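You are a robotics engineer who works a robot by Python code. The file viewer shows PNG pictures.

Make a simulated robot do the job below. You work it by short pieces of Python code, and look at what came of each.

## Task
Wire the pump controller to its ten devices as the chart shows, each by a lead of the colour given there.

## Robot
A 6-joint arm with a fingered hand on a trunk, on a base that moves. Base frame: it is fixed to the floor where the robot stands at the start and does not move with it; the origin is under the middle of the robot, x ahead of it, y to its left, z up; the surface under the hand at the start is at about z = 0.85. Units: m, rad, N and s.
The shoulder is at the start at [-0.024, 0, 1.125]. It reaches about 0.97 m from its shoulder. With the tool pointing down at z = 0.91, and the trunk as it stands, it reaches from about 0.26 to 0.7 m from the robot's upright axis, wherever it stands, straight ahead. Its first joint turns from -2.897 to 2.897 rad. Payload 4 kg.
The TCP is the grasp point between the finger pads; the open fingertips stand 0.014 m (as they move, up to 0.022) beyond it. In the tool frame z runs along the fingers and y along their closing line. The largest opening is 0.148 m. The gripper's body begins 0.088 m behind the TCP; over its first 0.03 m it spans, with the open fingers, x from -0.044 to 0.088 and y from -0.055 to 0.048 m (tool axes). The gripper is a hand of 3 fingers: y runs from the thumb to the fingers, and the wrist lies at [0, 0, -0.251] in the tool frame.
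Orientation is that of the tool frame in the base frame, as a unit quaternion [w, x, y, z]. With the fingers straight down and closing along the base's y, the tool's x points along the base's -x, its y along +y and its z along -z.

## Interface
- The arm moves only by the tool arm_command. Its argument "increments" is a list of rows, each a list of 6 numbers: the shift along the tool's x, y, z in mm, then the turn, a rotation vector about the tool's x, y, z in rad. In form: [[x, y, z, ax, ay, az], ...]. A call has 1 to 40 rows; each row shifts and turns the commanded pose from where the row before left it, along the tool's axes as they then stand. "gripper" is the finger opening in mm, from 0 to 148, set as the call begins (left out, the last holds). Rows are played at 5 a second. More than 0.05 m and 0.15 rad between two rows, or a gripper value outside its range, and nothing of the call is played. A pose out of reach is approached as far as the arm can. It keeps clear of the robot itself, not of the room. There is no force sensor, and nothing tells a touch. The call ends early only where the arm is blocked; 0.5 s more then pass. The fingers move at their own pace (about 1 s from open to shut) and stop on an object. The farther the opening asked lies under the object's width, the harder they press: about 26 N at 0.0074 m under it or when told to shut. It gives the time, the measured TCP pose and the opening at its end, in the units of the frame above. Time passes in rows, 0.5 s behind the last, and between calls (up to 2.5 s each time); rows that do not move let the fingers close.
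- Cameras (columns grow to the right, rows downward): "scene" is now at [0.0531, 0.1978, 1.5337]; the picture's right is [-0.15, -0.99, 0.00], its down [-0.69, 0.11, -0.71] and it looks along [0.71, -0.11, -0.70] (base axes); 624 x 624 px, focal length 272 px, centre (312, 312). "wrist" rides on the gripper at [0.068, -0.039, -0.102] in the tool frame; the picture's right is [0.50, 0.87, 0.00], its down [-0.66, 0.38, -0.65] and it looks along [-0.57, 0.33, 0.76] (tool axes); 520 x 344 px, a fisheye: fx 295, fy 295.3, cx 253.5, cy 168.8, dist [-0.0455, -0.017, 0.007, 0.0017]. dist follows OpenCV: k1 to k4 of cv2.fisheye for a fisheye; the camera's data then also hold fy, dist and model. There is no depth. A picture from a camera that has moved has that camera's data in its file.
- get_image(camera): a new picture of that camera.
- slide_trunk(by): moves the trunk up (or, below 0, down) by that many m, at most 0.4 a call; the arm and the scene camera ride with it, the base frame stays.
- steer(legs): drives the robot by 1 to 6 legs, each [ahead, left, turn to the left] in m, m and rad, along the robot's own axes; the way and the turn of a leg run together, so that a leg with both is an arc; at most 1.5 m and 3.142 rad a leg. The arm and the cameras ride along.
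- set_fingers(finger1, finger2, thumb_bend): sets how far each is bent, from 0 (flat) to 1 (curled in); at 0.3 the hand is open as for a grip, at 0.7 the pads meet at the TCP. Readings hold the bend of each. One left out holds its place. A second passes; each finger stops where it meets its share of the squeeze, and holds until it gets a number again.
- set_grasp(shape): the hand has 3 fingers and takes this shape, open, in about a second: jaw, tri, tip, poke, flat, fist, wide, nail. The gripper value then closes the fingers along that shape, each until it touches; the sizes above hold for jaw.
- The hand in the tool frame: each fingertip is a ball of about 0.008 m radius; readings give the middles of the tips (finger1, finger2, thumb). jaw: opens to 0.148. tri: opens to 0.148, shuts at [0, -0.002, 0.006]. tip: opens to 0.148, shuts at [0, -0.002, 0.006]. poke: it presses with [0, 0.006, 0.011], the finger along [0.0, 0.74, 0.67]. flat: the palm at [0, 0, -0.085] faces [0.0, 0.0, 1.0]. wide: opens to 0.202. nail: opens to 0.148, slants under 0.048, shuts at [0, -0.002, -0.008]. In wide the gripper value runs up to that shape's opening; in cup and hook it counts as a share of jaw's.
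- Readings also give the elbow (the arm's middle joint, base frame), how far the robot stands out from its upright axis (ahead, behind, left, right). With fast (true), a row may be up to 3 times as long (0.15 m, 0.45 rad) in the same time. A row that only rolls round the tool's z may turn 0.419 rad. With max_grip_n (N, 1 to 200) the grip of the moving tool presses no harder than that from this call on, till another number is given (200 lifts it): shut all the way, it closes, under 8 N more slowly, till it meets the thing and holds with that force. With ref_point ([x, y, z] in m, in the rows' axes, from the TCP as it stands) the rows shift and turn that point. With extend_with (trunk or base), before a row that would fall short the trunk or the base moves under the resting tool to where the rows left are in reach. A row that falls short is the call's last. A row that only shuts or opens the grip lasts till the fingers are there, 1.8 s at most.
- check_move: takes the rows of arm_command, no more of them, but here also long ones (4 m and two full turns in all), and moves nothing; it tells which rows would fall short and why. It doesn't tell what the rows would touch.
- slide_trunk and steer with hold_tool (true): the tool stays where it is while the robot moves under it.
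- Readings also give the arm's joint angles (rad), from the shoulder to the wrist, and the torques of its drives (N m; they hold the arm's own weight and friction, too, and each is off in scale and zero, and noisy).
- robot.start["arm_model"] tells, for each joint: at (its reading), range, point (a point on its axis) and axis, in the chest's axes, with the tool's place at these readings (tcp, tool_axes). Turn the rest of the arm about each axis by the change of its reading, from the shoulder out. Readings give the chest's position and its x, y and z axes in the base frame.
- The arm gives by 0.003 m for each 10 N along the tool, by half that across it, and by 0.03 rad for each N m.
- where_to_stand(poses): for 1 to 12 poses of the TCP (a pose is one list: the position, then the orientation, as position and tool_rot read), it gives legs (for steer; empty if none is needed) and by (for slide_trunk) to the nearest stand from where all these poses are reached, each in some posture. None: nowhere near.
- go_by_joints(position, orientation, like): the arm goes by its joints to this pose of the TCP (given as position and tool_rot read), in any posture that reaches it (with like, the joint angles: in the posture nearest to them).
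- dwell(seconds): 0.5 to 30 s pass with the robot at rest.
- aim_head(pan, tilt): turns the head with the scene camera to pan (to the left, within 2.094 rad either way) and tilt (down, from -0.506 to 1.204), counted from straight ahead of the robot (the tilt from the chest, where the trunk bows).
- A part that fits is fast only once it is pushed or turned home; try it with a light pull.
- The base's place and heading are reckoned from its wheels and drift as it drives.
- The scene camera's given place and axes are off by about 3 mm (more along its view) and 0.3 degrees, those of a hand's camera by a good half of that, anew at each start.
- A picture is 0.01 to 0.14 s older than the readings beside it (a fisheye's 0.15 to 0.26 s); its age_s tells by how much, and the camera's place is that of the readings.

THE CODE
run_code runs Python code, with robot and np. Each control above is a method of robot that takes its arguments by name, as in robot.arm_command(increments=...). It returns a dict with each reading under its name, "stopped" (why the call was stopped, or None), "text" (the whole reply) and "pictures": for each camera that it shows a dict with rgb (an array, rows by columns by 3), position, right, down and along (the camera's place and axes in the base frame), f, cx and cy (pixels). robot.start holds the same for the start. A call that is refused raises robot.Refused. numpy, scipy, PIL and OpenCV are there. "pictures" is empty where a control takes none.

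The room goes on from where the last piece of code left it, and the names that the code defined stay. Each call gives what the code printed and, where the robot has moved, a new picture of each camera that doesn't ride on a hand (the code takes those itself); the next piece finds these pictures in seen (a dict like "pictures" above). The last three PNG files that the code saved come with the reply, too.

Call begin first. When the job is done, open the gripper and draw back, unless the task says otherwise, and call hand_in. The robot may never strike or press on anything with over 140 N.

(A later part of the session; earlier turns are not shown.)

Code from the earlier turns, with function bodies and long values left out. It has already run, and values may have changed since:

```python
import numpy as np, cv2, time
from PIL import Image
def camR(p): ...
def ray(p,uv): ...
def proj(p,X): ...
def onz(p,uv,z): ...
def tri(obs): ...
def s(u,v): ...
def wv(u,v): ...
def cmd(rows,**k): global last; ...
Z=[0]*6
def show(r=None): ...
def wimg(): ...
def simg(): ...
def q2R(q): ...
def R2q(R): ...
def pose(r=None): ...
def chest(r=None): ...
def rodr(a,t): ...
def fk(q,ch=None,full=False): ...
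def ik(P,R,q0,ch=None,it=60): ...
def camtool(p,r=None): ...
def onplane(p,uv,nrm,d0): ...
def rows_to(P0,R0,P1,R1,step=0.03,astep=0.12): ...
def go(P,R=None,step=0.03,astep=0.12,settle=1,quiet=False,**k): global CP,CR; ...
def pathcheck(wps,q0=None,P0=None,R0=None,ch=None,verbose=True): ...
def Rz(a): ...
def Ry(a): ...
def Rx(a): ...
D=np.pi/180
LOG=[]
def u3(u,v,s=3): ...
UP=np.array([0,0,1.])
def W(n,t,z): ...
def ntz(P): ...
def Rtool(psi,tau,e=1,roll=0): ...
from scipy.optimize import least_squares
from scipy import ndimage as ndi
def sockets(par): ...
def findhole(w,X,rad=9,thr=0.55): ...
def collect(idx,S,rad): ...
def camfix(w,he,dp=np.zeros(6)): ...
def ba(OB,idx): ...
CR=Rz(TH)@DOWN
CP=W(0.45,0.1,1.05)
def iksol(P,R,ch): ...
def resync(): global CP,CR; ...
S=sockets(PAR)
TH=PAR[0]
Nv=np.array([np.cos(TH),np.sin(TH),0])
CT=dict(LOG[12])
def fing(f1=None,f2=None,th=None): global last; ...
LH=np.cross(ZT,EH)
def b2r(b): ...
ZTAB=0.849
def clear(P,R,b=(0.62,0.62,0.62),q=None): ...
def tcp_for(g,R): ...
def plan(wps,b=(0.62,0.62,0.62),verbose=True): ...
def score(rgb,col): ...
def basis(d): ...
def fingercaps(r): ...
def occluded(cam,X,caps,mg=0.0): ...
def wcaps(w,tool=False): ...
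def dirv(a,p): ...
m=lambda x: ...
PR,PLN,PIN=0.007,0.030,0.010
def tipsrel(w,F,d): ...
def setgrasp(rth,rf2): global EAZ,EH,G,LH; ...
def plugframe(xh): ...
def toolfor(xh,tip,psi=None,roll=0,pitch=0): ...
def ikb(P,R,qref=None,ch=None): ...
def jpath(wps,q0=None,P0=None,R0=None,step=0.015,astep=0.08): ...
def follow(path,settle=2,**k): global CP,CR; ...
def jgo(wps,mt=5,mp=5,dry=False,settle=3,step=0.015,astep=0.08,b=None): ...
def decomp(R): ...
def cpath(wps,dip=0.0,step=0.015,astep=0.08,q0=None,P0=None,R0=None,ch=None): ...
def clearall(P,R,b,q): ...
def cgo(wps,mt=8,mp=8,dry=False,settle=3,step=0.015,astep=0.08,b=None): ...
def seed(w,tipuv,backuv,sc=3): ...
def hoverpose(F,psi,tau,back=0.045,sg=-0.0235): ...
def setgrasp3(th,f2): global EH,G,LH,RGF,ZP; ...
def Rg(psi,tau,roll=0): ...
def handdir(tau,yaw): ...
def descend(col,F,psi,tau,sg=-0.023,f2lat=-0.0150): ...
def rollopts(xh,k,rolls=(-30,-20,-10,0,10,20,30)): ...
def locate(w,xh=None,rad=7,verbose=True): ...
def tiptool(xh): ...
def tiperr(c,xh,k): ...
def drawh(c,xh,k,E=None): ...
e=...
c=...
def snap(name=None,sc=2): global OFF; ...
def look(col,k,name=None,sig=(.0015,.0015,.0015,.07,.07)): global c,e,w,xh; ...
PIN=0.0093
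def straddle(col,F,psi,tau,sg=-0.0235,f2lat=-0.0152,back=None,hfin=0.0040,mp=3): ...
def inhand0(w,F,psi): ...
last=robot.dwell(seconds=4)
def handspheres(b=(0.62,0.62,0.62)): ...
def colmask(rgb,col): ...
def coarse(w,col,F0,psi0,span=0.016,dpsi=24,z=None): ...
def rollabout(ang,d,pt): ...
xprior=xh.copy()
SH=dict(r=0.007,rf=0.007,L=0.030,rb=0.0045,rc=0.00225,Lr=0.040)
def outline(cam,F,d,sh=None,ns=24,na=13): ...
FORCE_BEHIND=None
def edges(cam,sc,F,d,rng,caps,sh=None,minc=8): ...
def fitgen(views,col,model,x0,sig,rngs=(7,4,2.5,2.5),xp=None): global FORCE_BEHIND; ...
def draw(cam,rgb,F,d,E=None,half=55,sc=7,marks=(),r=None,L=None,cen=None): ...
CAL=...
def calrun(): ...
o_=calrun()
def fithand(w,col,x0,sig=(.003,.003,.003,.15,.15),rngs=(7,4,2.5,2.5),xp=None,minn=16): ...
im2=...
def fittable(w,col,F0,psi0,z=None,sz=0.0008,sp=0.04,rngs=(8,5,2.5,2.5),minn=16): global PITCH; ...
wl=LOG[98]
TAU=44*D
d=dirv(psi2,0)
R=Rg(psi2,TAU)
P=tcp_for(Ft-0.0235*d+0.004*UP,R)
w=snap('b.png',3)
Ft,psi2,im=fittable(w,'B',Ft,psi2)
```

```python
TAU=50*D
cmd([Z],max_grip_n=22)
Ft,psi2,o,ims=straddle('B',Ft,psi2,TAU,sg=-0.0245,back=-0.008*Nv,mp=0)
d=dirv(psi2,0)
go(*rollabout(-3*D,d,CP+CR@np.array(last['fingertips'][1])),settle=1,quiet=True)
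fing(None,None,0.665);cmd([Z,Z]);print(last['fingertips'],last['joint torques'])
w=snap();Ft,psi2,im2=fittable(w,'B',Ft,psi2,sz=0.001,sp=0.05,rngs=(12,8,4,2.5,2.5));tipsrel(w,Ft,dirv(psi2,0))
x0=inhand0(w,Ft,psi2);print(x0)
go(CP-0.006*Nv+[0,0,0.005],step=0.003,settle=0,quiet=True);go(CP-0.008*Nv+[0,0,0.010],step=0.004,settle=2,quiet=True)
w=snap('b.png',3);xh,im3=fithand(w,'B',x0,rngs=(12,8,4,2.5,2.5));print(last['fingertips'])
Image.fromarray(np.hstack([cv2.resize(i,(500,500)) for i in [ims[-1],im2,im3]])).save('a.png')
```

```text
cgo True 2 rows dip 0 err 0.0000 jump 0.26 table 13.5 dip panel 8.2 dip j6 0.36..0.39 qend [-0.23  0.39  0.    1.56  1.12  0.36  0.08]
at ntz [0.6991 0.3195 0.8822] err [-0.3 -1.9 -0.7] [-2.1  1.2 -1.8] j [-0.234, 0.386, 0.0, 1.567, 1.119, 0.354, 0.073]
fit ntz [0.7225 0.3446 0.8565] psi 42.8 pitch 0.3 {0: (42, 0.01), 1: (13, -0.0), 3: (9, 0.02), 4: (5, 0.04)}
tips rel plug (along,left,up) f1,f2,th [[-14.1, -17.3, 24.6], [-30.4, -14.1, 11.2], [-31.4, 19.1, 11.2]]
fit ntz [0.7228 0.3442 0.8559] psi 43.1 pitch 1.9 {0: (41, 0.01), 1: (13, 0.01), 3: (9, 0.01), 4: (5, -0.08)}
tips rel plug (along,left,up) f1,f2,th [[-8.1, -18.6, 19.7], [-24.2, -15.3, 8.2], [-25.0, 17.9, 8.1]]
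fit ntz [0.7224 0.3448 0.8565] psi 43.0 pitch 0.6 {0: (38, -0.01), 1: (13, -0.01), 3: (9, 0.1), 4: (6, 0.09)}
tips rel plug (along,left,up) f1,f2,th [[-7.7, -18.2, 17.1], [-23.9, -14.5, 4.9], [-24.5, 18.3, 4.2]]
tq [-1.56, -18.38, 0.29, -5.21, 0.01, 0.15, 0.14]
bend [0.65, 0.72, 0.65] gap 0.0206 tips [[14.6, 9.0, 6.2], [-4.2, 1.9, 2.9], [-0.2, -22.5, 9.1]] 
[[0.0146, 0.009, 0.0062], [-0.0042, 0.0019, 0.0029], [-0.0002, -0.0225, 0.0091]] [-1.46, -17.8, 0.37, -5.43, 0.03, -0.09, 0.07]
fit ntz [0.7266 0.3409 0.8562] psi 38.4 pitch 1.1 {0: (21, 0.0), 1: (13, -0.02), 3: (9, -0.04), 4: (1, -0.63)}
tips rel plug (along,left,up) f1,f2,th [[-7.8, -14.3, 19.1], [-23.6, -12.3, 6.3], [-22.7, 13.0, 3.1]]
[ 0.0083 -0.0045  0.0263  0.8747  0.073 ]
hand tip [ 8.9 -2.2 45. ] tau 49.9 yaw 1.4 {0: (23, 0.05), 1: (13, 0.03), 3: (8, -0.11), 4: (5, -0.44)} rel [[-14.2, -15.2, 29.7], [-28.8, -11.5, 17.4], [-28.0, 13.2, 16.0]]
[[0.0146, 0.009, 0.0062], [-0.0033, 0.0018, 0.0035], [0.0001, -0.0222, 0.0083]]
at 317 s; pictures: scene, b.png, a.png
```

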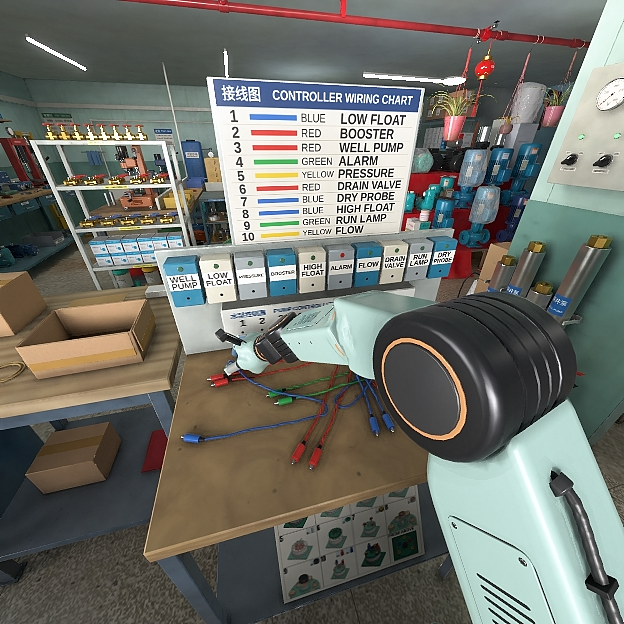

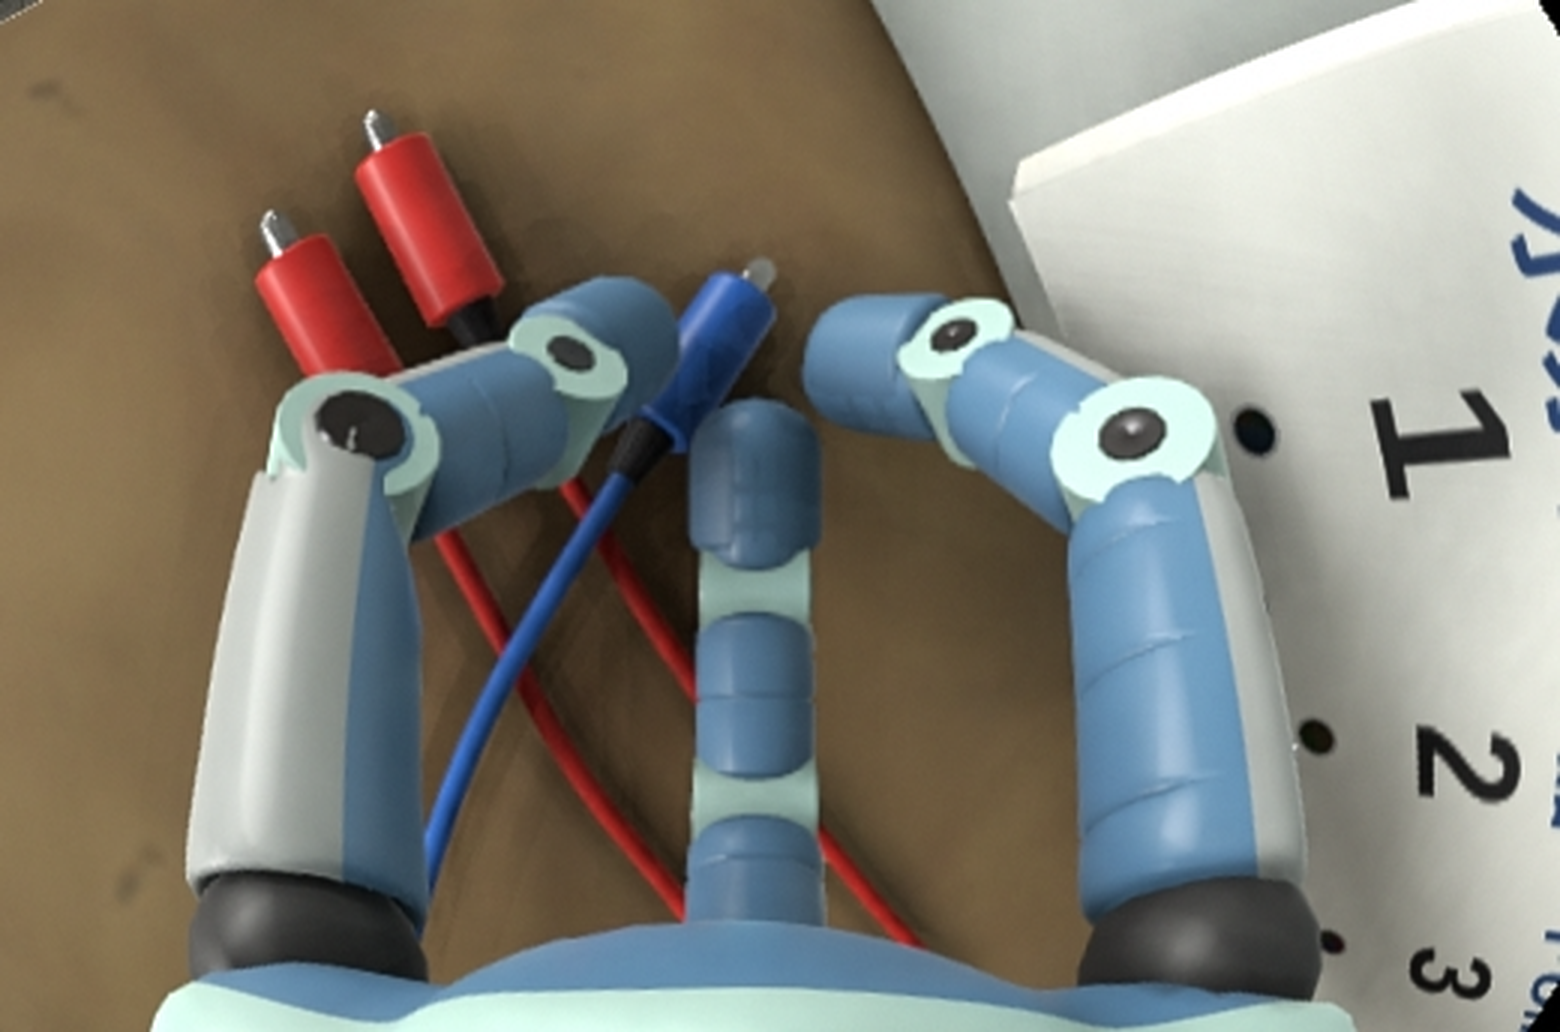

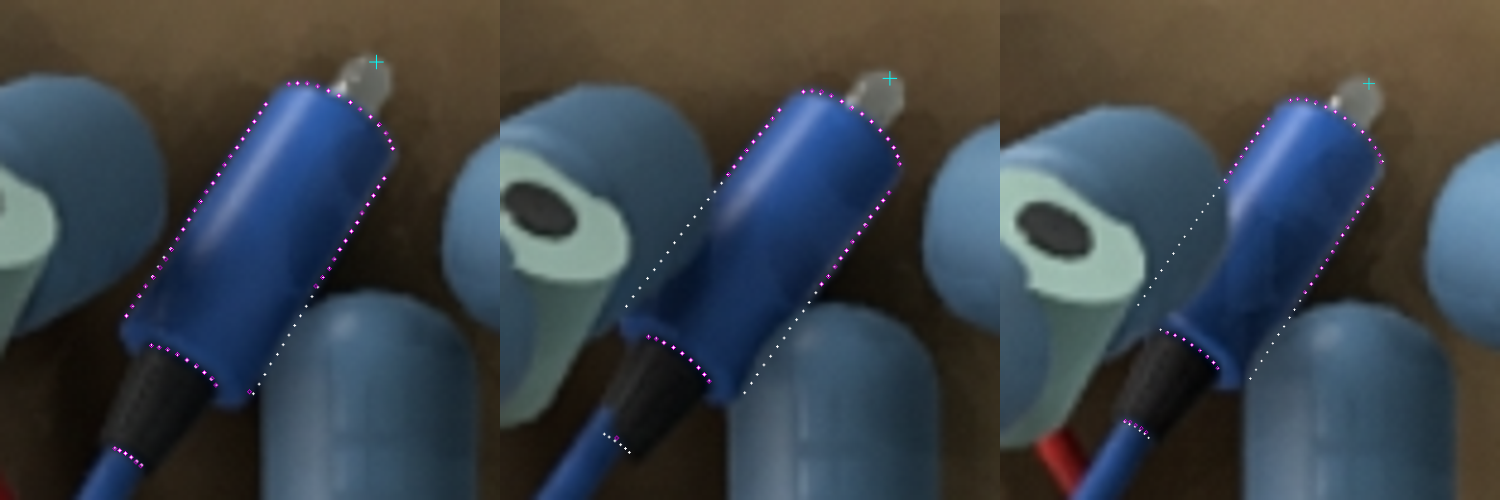

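```python
go(CP+[0,0,0.006],settle=0,quiet=True)
cmd([Z,Z],gripper=45,max_grip_n=16)
fing(0.65,0.72,0.585);cmd([Z,Z]);print(last['fingertips'])
w=snap();Ft,psi2=coarse(w,'B',Ft,psi2);Ft,psi2,im=fittable(w,'B',Ft,psi2)
TAU=48*D
Ft,psi2,o,ims=straddle('B',Ft,psi2,TAU,sg=-0.0245,back=-0.006*Nv,mp=0,hfin=0.0048)
Image.fromarray(np.hstack(ims)).save('a.png')
```

```text
bend [0.65, 0.69, 0.58] gap 0.0268 tips [[16.1, 9.6, 6.0], [-8.1, 5.2, 4.9], [-0.6, -30.3, 5.7]] 
[[0.0153, 0.0089, 0.006], [-0.0042, 0.0015, 0.0037], [-0.0006, -0.0303, 0.0057]]
coarse 0.75 moved 12.0 mm
fit ntz [0.7176 0.3454 0.8563] psi 41.2 pitch 0.7 {0: (41, -0.0), 1: (13, -0.01), 3: (9, -0.05), 4: (6, -0.04)}
cgo True 1 rows dip 0 err 0.0000 jump 0.16 table 15.0 dip panel 10.5 dip j6 0.35..0.35 qend [-0.25  0.38  0.    1.55  0.96  0.35  0.26]
at ntz [0.696  0.3202 0.882 ] err [-0.5 -1.3 -1.9] [-3.2 -0.8 -4.8] j [-0.25, 0.379, 0.0, 1.555, 0.944, 0.342, 0.271]
fit ntz [0.7167 0.3455 0.8554] psi 41.2 pitch -0.2 {0: (38, 0.03), 1: (13, -0.01), 3: (9, -0.02), 4: (6, -0.03)}
tips rel plug (along,left,up) f1,f2,th [[-11.3, -18.7, 25.3], [-27.1, -14.5, 12.1], [-29.1, 17.5, 12.3]]
fit ntz [0.7178 0.3447 0.8557] psi 41.1 pitch 0.6 {0: (40, 0.01), 1: (13, -0.02), 3: (9, -0.04), 4: (6, -0.02)}
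tips rel plug (along,left,up) f1,f2,th [[-8.6, -19.5, 21.3], [-24.4, -15.4, 8.1], [-26.4, 16.6, 8.3]]
fit ntz [0.7177 0.3452 0.856 ] psi 41.5 pitch 0.2 {0: (40, -0.0), 1: (13, 0.01), 3: (9, 0.05), 4: (6, 0.02)}
tips rel plug (along,left,up) f1,f2,th [[-7.8, -18.8, 18.3], [-23.5, -14.6, 5.1], [-25.3, 17.4, 5.3]]
tq [-1.49, -20.65, 0.34, -7.44, 0.37, -0.18, 0.05]
at 323 s; pictures: scene, a.png
```

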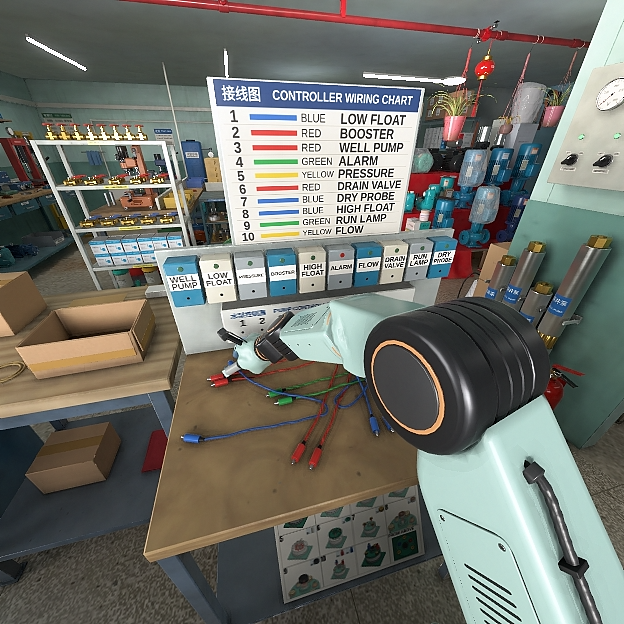

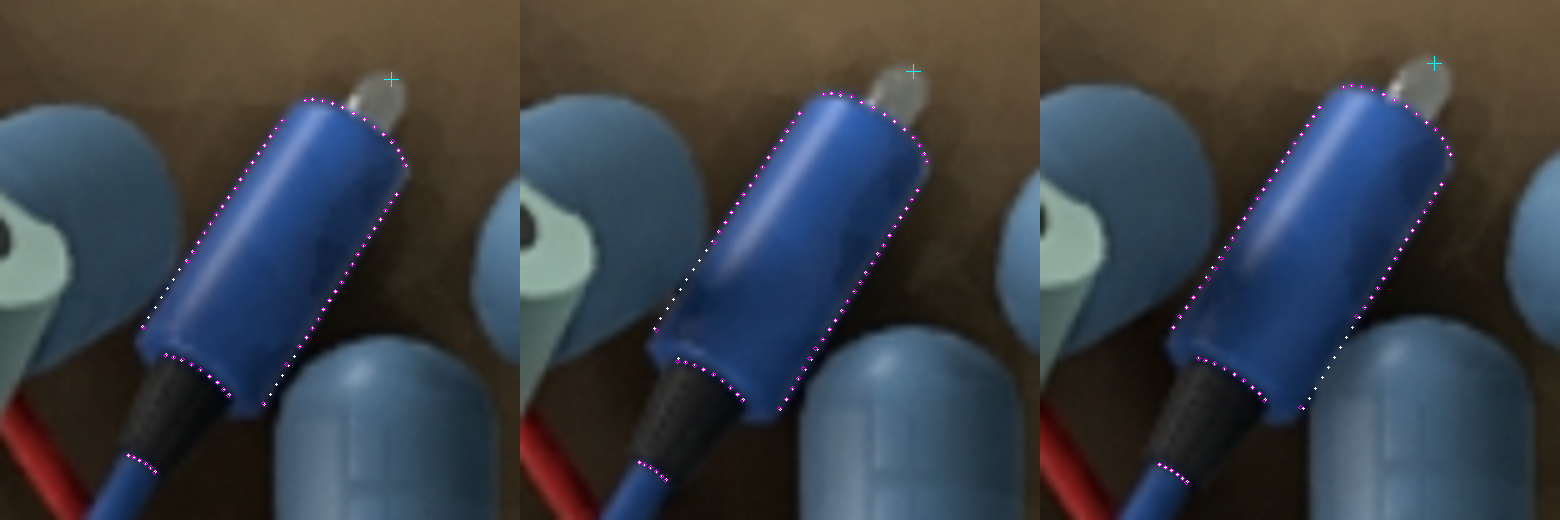

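```python
go(CP-[0,0,0.0005],settle=0,quiet=True)
fing(None,None,0.675);cmd([Z,Z]);print(last['fingertips'],last['joint torques'])
w=snap();Ft,psi2=coarse(w,'B',Ft,psi2,span=0.012,dpsi=12);Ft,psi2,im2=fittable(w,'B',Ft,psi2,sz=0.002,sp=0.1);tipsrel(w,Ft,dirv(psi2,0))
x0=inhand0(w,Ft,psi2);print(x0)
go(CP-0.006*Nv+[0,0,0.005],step=0.003,settle=0,quiet=True);go(CP-0.008*Nv+[0,0,0.010],step=0.004,settle=2,quiet=True)
w=snap('b.png',3);xh,im3=fithand(w,'B',x0,rngs=(12,8,4,2.5,2.5));print(last['fingertips'])
Image.fromarray(np.hstack([cv2.resize(i,(500,500)) for i in [im2,im3]])).save('a.png')
```

```text
bend [0.65, 0.69, 0.67] gap 0.0122 tips [[15.3, 8.9, 6.0], [-6.1, 7.6, 5.0], [0.0, -12.7, 5.9]] 
[[0.0153, 0.0089, 0.006], [-0.0058, 0.0092, 0.0056], [-0.0006, -0.0128, 0.0051]] [-0.47, -17.73, 0.55, -5.63, 0.01, -0.46, 0.07]
coarse 0.62 moved 7.1 mm
fit ntz [0.7236 0.3383 0.8556] psi 48.0 pitch 2.0 {0: (14, -0.01), 1: (13, -0.0), 3: (3, -0.12), 4: (5, -0.08)}
tips rel plug (along,left,up) f1,f2,th [[-12.0, -9.7, 19.0], [-26.3, -11.5, 3.7], [-24.6, 10.8, 7.0]]
[ 0.0099 -0.0007  0.0278  0.8309 -0.1234]
hand tip [10.6 -5.8 46.5] tau 52.2 yaw -5.4 {0: (22, 0.12), 1: (13, 0.01), 4: (2, -0.08)} rel [[-18.6, -15.9, 29.1], [-33.7, -5.9, 14.6], [-30.4, 6.0, 15.7]]
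[[0.0153, 0.0089, 0.006], [-0.0044, -0.0031, 0.0033], [-0.0004, -0.0146, 0.0057]]
at 328 s; pictures: scene, b.png, a.png
```

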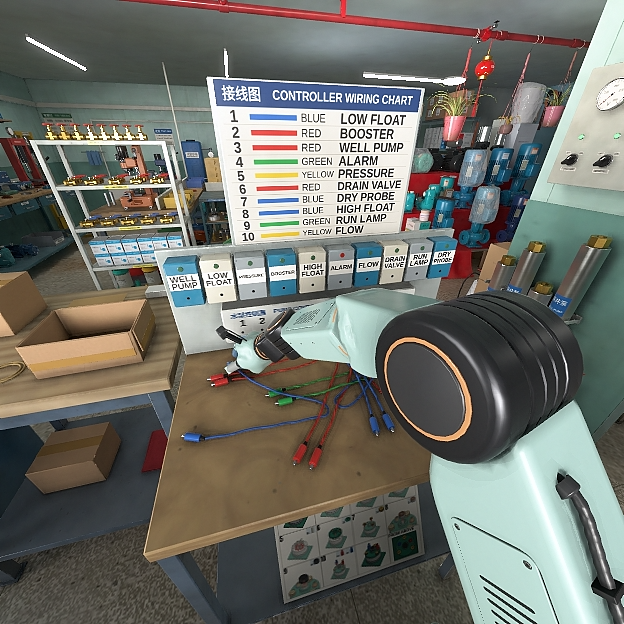

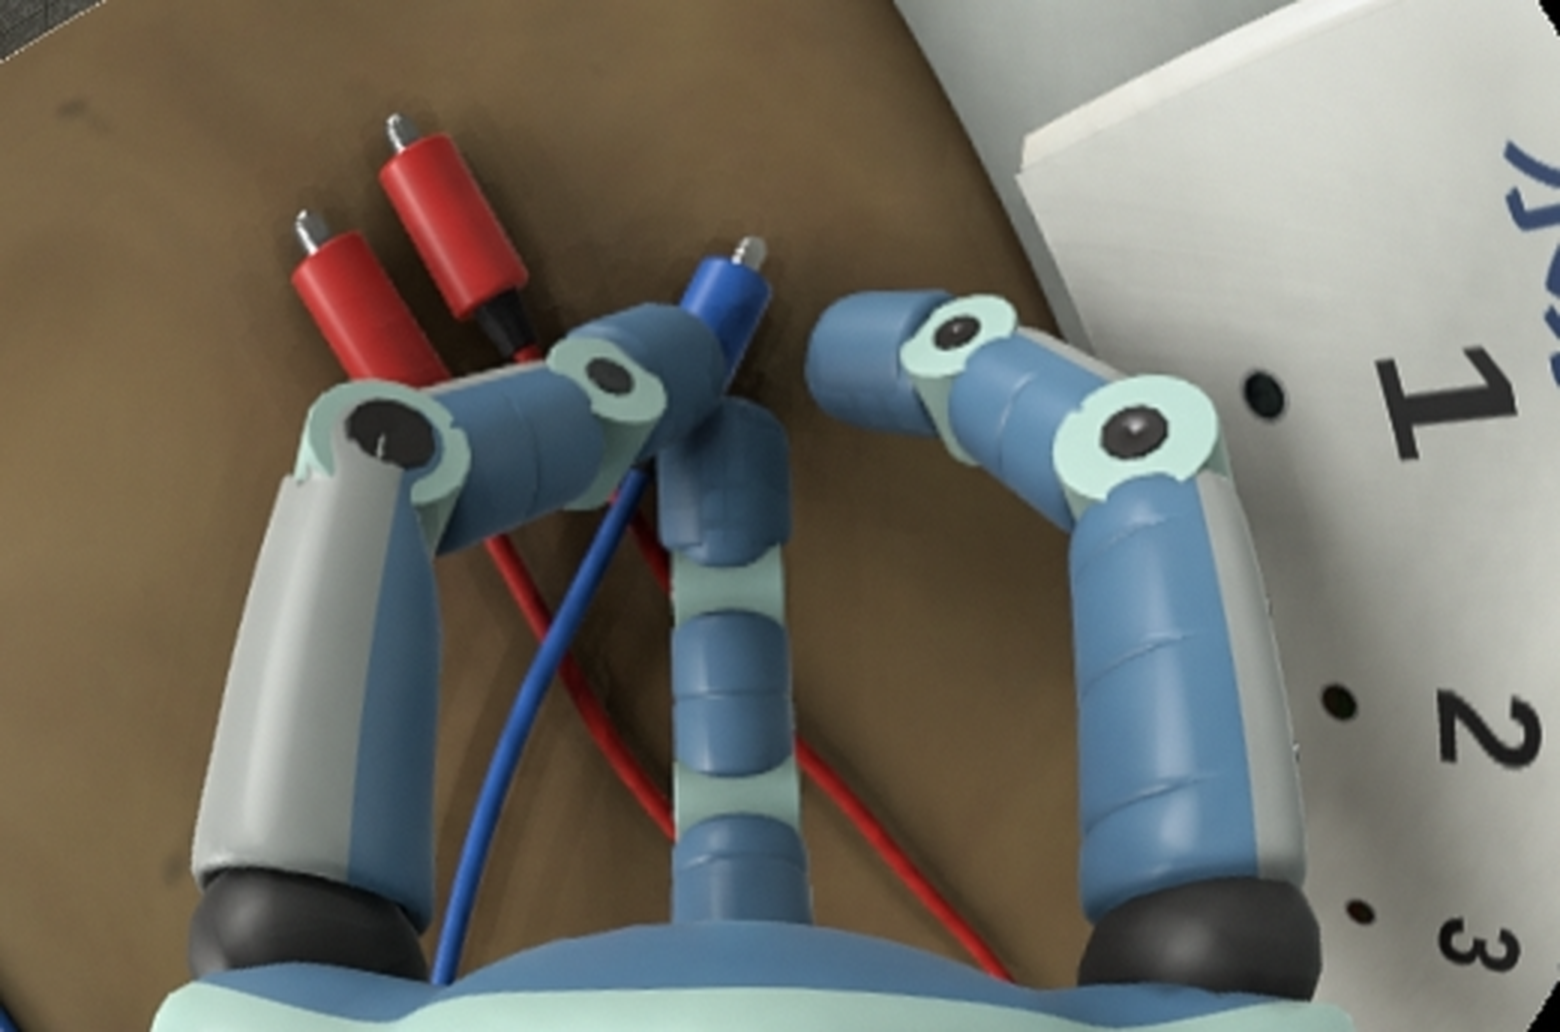

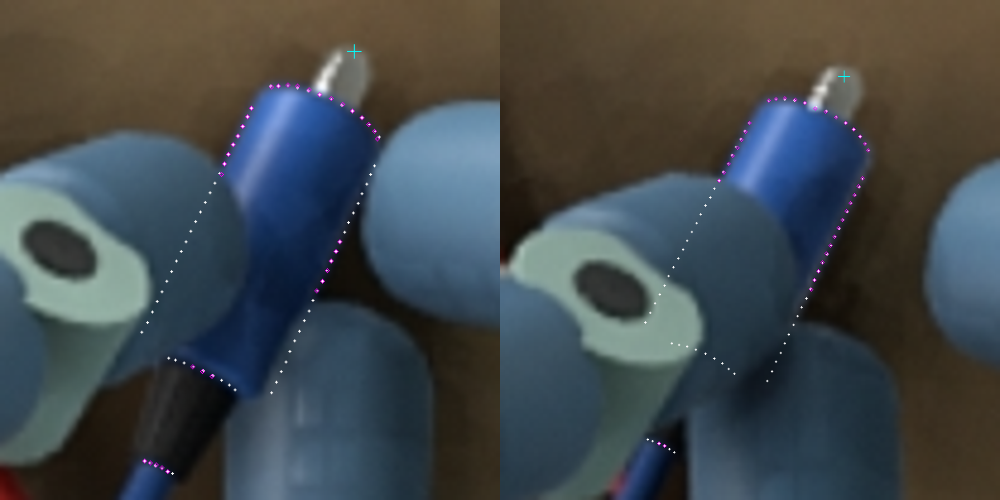

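```python
go(CP+[0,0,0.006],settle=0,quiet=True)
cmd([Z,Z],gripper=45,max_grip_n=13)
fing(0.65,0.72,0.585);cmd([Z,Z]);print(last['fingertips'])
w=snap();Ft,psi2=coarse(w,'B',Ft,psi2);Ft,psi2,im=fittable(w,'B',Ft,psi2)
TAU=46*D
R=Rg(psi2,TAU);P=tcp_for(Ft-0.0215*dirv(psi2,0)+0.004*UP,R)
print([(n,np.round(ntz(P+R@c_)+[r,0,0],3).tolist()) for c_,r,n in handspheres((0.65,0.72,0.58)) if (P+R@c_)@Nv+r>0.72])
Ft,psi2,o,ims=straddle('B',Ft,psi2,TAU,sg=-0.0215,back=-0.008*Nv,mp=0,hfin=0.0042)
Image.fromarray(np.hstack(ims)).save('a.png')
```

```text
bend [0.65, 0.67, 0.59] gap 0.0268 tips [[14.9, 9.4, 6.0], [-11.7, 6.3, 6.1], [-0.2, -29.8, 5.3]] 
[[0.0149, 0.0094, 0.006], [-0.0038, 0.0023, 0.0037], [-0.0002, -0.0298, 0.0053]]
coarse 0.78 moved 15.3 mm
fit ntz [0.7122 0.3469 0.8566] psi 47.0 pitch -1.2 {0: (43, -0.04), 1: (13, 0.02), 3: (9, -0.0), 4: (5, -0.05)}
[('tip', [0.725, 0.331, 0.872]), ('dip', [0.731, 0.325, 0.89]), ('pip', [0.729, 0.311, 0.921])]
cgo True 2 rows dip 0 err 0.0000 jump 0.07 table 15.5 dip panel 12.7 dip j6 0.41..0.47 qend [-0.23  0.4   0.    1.49  0.88  0.47  0.26]
at ntz [0.6931 0.3226 0.8823] err [-0.4 -1.1 -1.5] [-2.7  1.5  3. ] j [-0.225, 0.4, 0.0, 1.494, 0.88, 0.473, 0.262]
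fit ntz [0.7117 0.3469 0.8555] psi 47.3 pitch 0.1 {0: (40, -0.0), 1: (13, 0.04), 3: (9, -0.06), 4: (5, -0.14)}
tips rel plug (along,left,up) f1,f2,th [[-10.5, -17.7, 25.1], [-26.8, -13.8, 13.4], [-28.4, 18.5, 13.6]]
fit ntz [0.7122 0.3482 0.8561] psi 47.4 pitch 0.4 {0: (34, 0.03), 1: (13, -0.03), 3: (9, -0.02), 4: (6, 0.04)}
tips rel plug (along,left,up) f1,f2,th [[-5.0, -19.3, 18.7], [-21.3, -15.4, 7.0], [-22.9, 16.9, 7.2]]
fit ntz [0.7122 0.3479 0.8559] psi 47.3 pitch 0.2 {0: (35, 0.03), 1: (13, -0.01), 3: (9, -0.0), 4: (6, 0.02)}
tips rel plug (along,left,up) f1,f2,th [[-3.9, -19.5, 16.9], [-20.2, -15.6, 5.2], [-21.7, 16.7, 5.3]]
tq [-1.63, -21.47, 0.35, -7.1, 0.44, -0.2, 0.1]
at 335 s; pictures: scene, a.png
```

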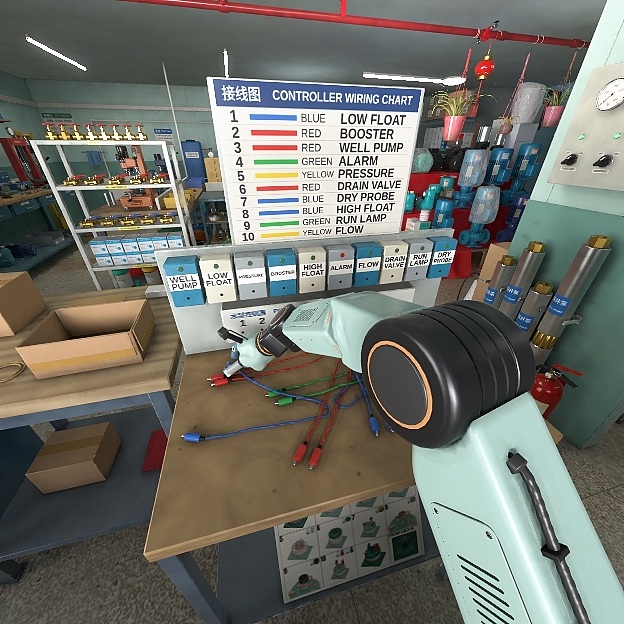

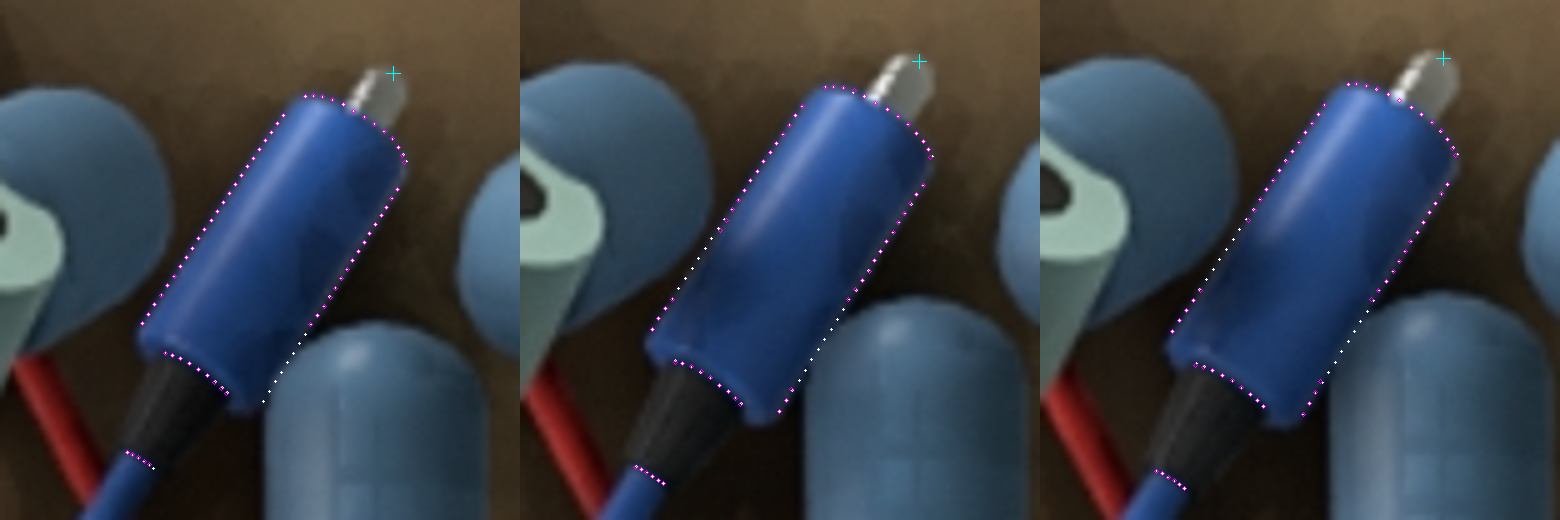

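```python
def touchdown(maxd=0.004,st=0.0006):
    t0=np.array(last['joint torques']);f0=np.array(last['fingertips'])
    for i in range(int(round(maxd/st))):
        go(CP-[0,0,st],settle=0,quiet=True);dt=np.array(last['joint torques'])-t0
        print('  down %.1f'%((i+1)*st*1000),'dtq',np.round(dt[[1,3,5]],2),'fkz %.4f'%fk(np.array(last['joint angles']))[0][2],np.round((np.array(last['fingertips'])-f0)[1:].ravel()*1000,1))
        if dt[1]+dt[3]>1.8: return True
    return False
touchdown()
w=snap();Ft,psi2,im=fittable(w,'B',Ft,psi2,rngs=(5,2.5,2.5));o=tipsrel(w,Ft,dirv(psi2,0))
```

```text
down 0.6 dtq [ 1.04  0.4  -0.07] fkz 0.8663 [ 0.7 -0.9 -0.4  0.   0.   0. ]
  down 1.2 dtq [2.17 0.26 0.04] fkz 0.8649 [ 0.7 -0.9 -0.4  0.   0.   0. ]
fit ntz [0.7124 0.3478 0.8557] psi 47.3 pitch -0.1 {0: (36, 0.02), 1: (13, -0.02), 3: (9, 0.07), 4: (6, 0.03)}
tips rel plug (along,left,up) f1,f2,th [[-4.2, -19.4, 15.9], [-20.5, -14.6, 5.0], [-22.1, 16.9, 4.3]]
at 336 s; pictures: scene
```

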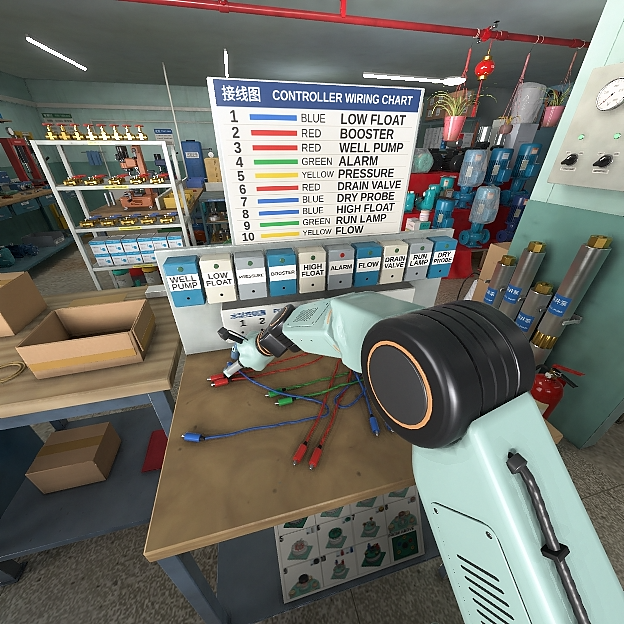

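```python
fing(None,None,0.66);cmd([Z,Z]);print(last['fingertips'],last['joint torques'])
w=snap();Ft,psi2=coarse(w,'B',Ft,psi2,span=0.012,dpsi=12);Ft,psi2,im2=fittable(w,'B',Ft,psi2,sz=0.002,sp=0.1);tipsrel(w,Ft,dirv(psi2,0))
x0=inhand0(w,Ft,psi2);print(x0)
go(CP+[0,0,0.008]-0.002*Nv,step=0.002,settle=2,quiet=True)
w=snap('b.png',3);xh,im3=fithand(w,'B',x0,rngs=(12,8,4,2.5,2.5));print(last['fingertips'])
Image.fromarray(np.hstack([cv2.resize(i,(500,500)) for i in [im2,im3]])).save('a.png')
```

```text
bend [0.65, 0.71, 0.66] gap 0.0155 tips [[14.9, 9.4, 6.0], [-4.6, 6.5, 4.4], [-0.4, -18.1, 6.5]] 
[[0.0149, 0.0094, 0.006], [-0.0021, 0.0066, 0.0037], [-0.0002, -0.0175, 0.0052]] [-0.94, -20.3, 0.23, -7.16, 0.37, -0.26, 0.0]
coarse 0.79 moved 5.1 mm
fit ntz [0.7168 0.3436 0.8558] psi 54.5 pitch 1.4 {0: (14, 0.08), 1: (13, -0.04), 3: (8, 0.0), 4: (5, -0.08)}
tips rel plug (along,left,up) f1,f2,th [[-7.3, -13.6, 15.3], [-20.9, -11.9, 4.6], [-19.9, 12.3, 4.3]]
[ 0.0097 -0.0042  0.0222  0.8005 -0.1283]
hand tip [16.2 -3.3 29. ] tau 44.0 yaw -7.4 {0: (16, 0.17), 1: (13, -0.03), 3: (8, -0.03), 4: (5, -0.01)} rel [[-7.0, -13.4, 15.8], [-20.9, -11.6, 5.5], [-19.9, 12.6, 5.3]]
[[0.0149, 0.0094, 0.006], [-0.0021, 0.0066, 0.0037], [-0.0002, -0.0175, 0.0052]]
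at 340 s; pictures: scene, b.png, a.png
```

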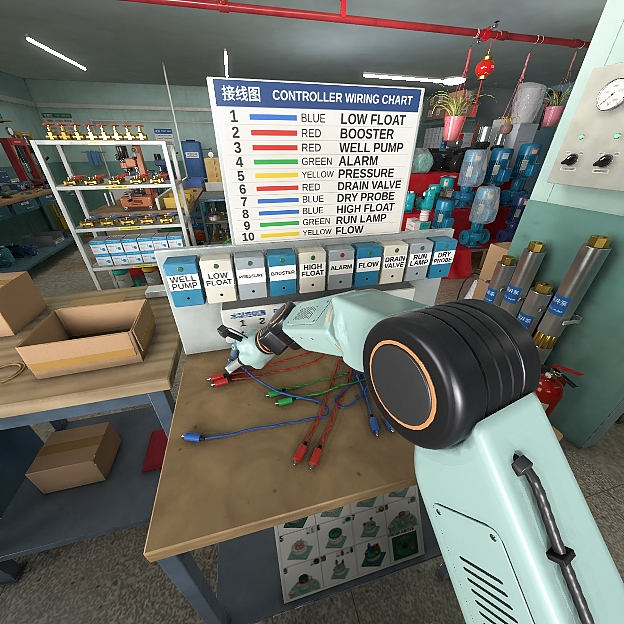

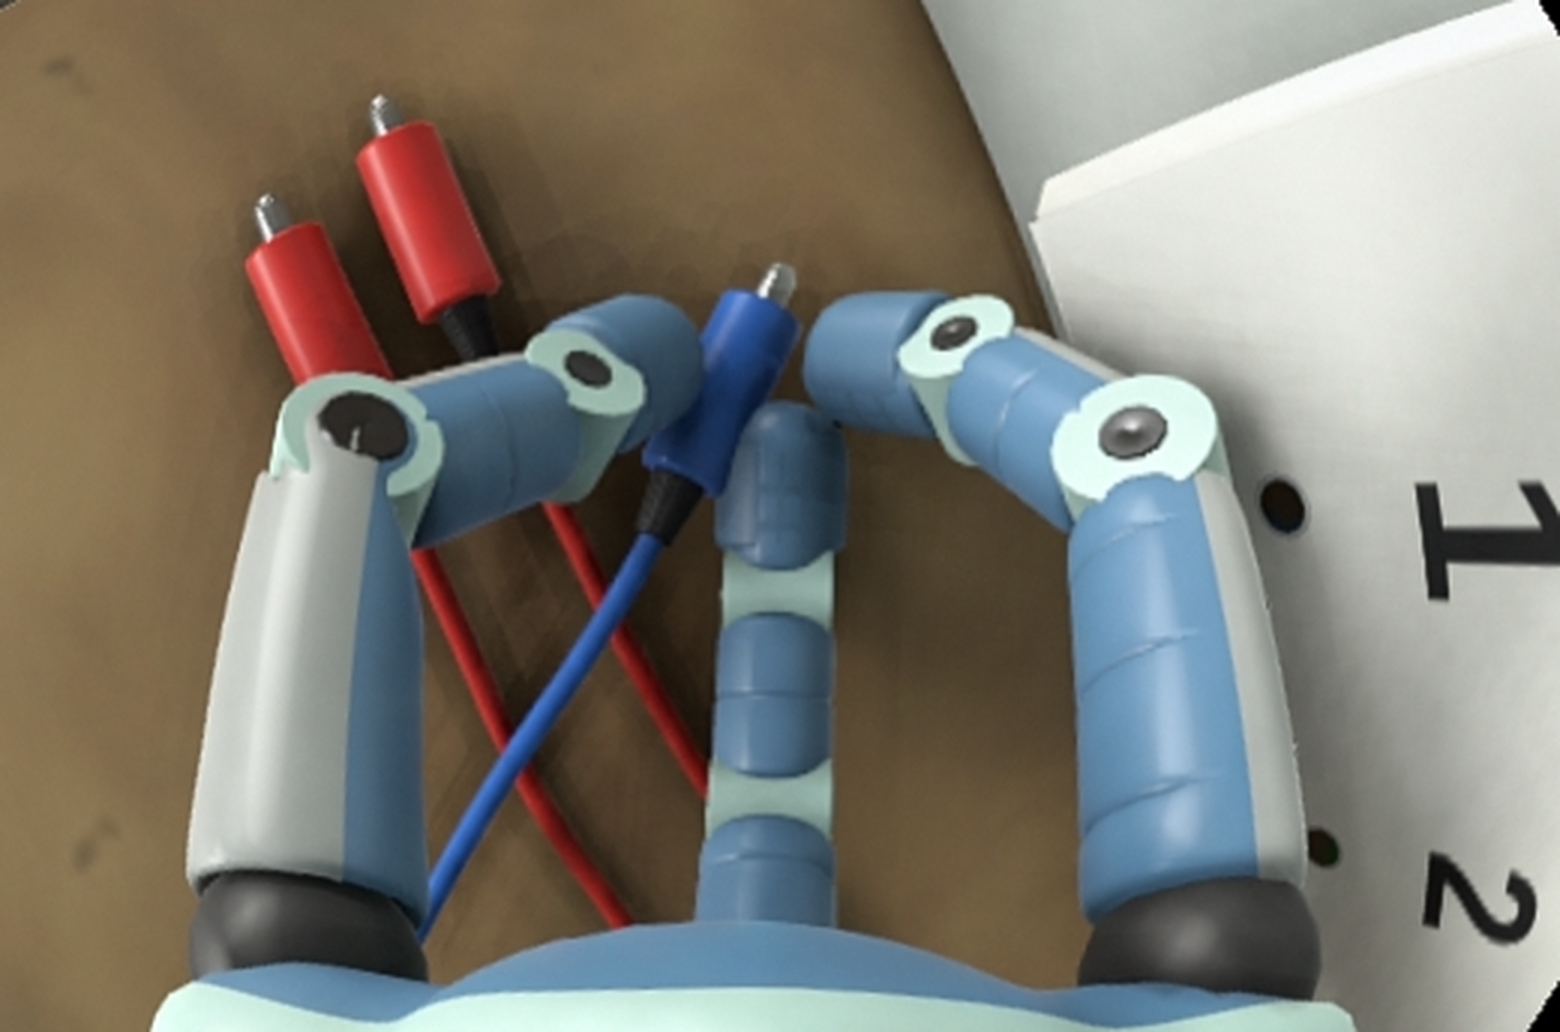

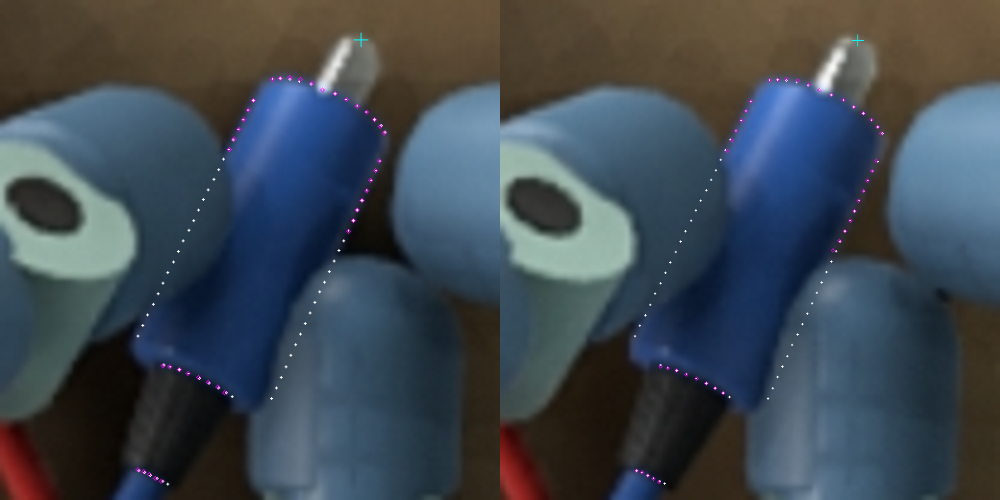

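```python
HELD=xh;xprior=xh.copy()
def look(col,k,name=None,sig=(.003,.003,.003,.12,.12)):
    global xh,e,c,w,HELD
    w=snap(name,3);xh,im=fithand(w,col,xh,sig=sig,xp=xprior,rngs=(5,2.5,2.5));HELD=xh;c,ks=locate(w,xh);e=tiperr(c,xh,k);print('   tq',last['joint torques'],'tool-cmd',np.round(ntz(c['P']-CP)*1000,1));return drawh(c,xh,k)
def drawh(c,xh,k,E=None):
    F=c['P']+c['R']@xh[:3];d=c['R']@handdir(xh[3],xh[4]);return draw(c,c['rgb'],F,d,E,36,7,marks=[S[k]],cen=proj(c,F))
ROLL=-10*D
go(CP-0.012*Nv+[0,0,0.006],step=0.005,settle=0,quiet=True)
go(CP-0.02*Nv+[0,0,0.015],step=0.008,settle=0,quiet=True)
cgo([toolfor(xh,S[0]-0.025*Nv,roll=ROLL)],step=0.01);print(last['fingertips'])
ims=[look('B',0)]
go(*toolfor(xh,S[0]-0.012*Nv-(c['P']-CP),roll=ROLL),step=0.006,settle=3,quiet=True);ims.append(look('B',0))
go(CP-W(*e)-0.004*Nv,settle=3,step=0.004,quiet=True);ims.append(look('B',0,'b.png'))
Image.fromarray(np.hstack(ims)).save('a.png')
```

```text
cgo True 29 rows dip 0.75 err 0.0000 jump 0.27 table 28.2 plug panel 9.1 cam j6 0.49..1.38 qend [-0.51  0.32  0.    1.47 -0.93  0.67  2.51]
at ntz [0.6795 0.2974 0.9422] err [-0.7 -1.  -1.9] [-9.5  1.2 -3.6] j [-0.513, 0.319, 0.0, 1.47, -0.935, 0.679, 2.512]
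[[0.0149, 0.0094, 0.006], [-0.0021, 0.0066, 0.0037], [0.0008, -0.0171, 0.0056]]
hand tip [16.5 -3.1 29. ] tau 41.5 yaw -7.2 {0: (16, 0.32), 1: (13, -0.1), 3: (7, -0.15), 4: (6, -0.04)} rel [[-6.4, -13.3, 16.2], [-20.8, -11.5, 6.5], [-18.8, 12.4, 6.7]]
holes [0, 1] shift [0.6 1.2 0.4] res 0.07
tip-socket (n,t,z) mm [-24.3  -0.5  -0.4] axis yaw 0.0 pitch 2.3
   tq [-2.17, -19.08, 0.5, -8.34, -0.32, -0.24, 0.01] tool-cmd [ 0.5 -0.1 -0.6]
hand tip [16.5 -3.  29. ] tau 41.6 yaw -7.1 {0: (16, 0.32), 1: (13, -0.11), 3: (7, -0.17), 4: (6, -0.04)} rel [[-6.5, -13.3, 16.2], [-20.8, -11.5, 6.5], [-18.9, 12.3, 6.7]]
holes [0] shift [1.  0.4 0.2] res 0.03
tip-socket (n,t,z) mm [-11.   -0.6  -0.8] axis yaw -0.2 pitch -0.1
   tq [-2.54, -20.82, 0.49, -7.55, -0.42, -0.44, 0.12] tool-cmd [ 1.5 -0.6 -1.4]
hand tip [16.3 -2.9 29.2] tau 41.5 yaw -6.8 {0: (16, 0.25), 1: (13, -0.11), 3: (7, -0.14), 4: (6, -0.05)} rel [[-6.4, -13.2, 16.5], [-20.7, -11.5, 6.8], [-18.9, 12.4, 7.0]]
holes [0] shift [1.2 0.2 0.2] res 0.03
tip-socket (n,t,z) mm [-3.2  0.  -1. ] axis yaw -0.5 pitch -0.0
   tq [-2.35, -21.02, 0.53, -7.44, -0.36, -0.45, 0.12] tool-cmd [ 2.3 -0.3 -2.1]
at 353 s; pictures: scene, b.png, a.png
```

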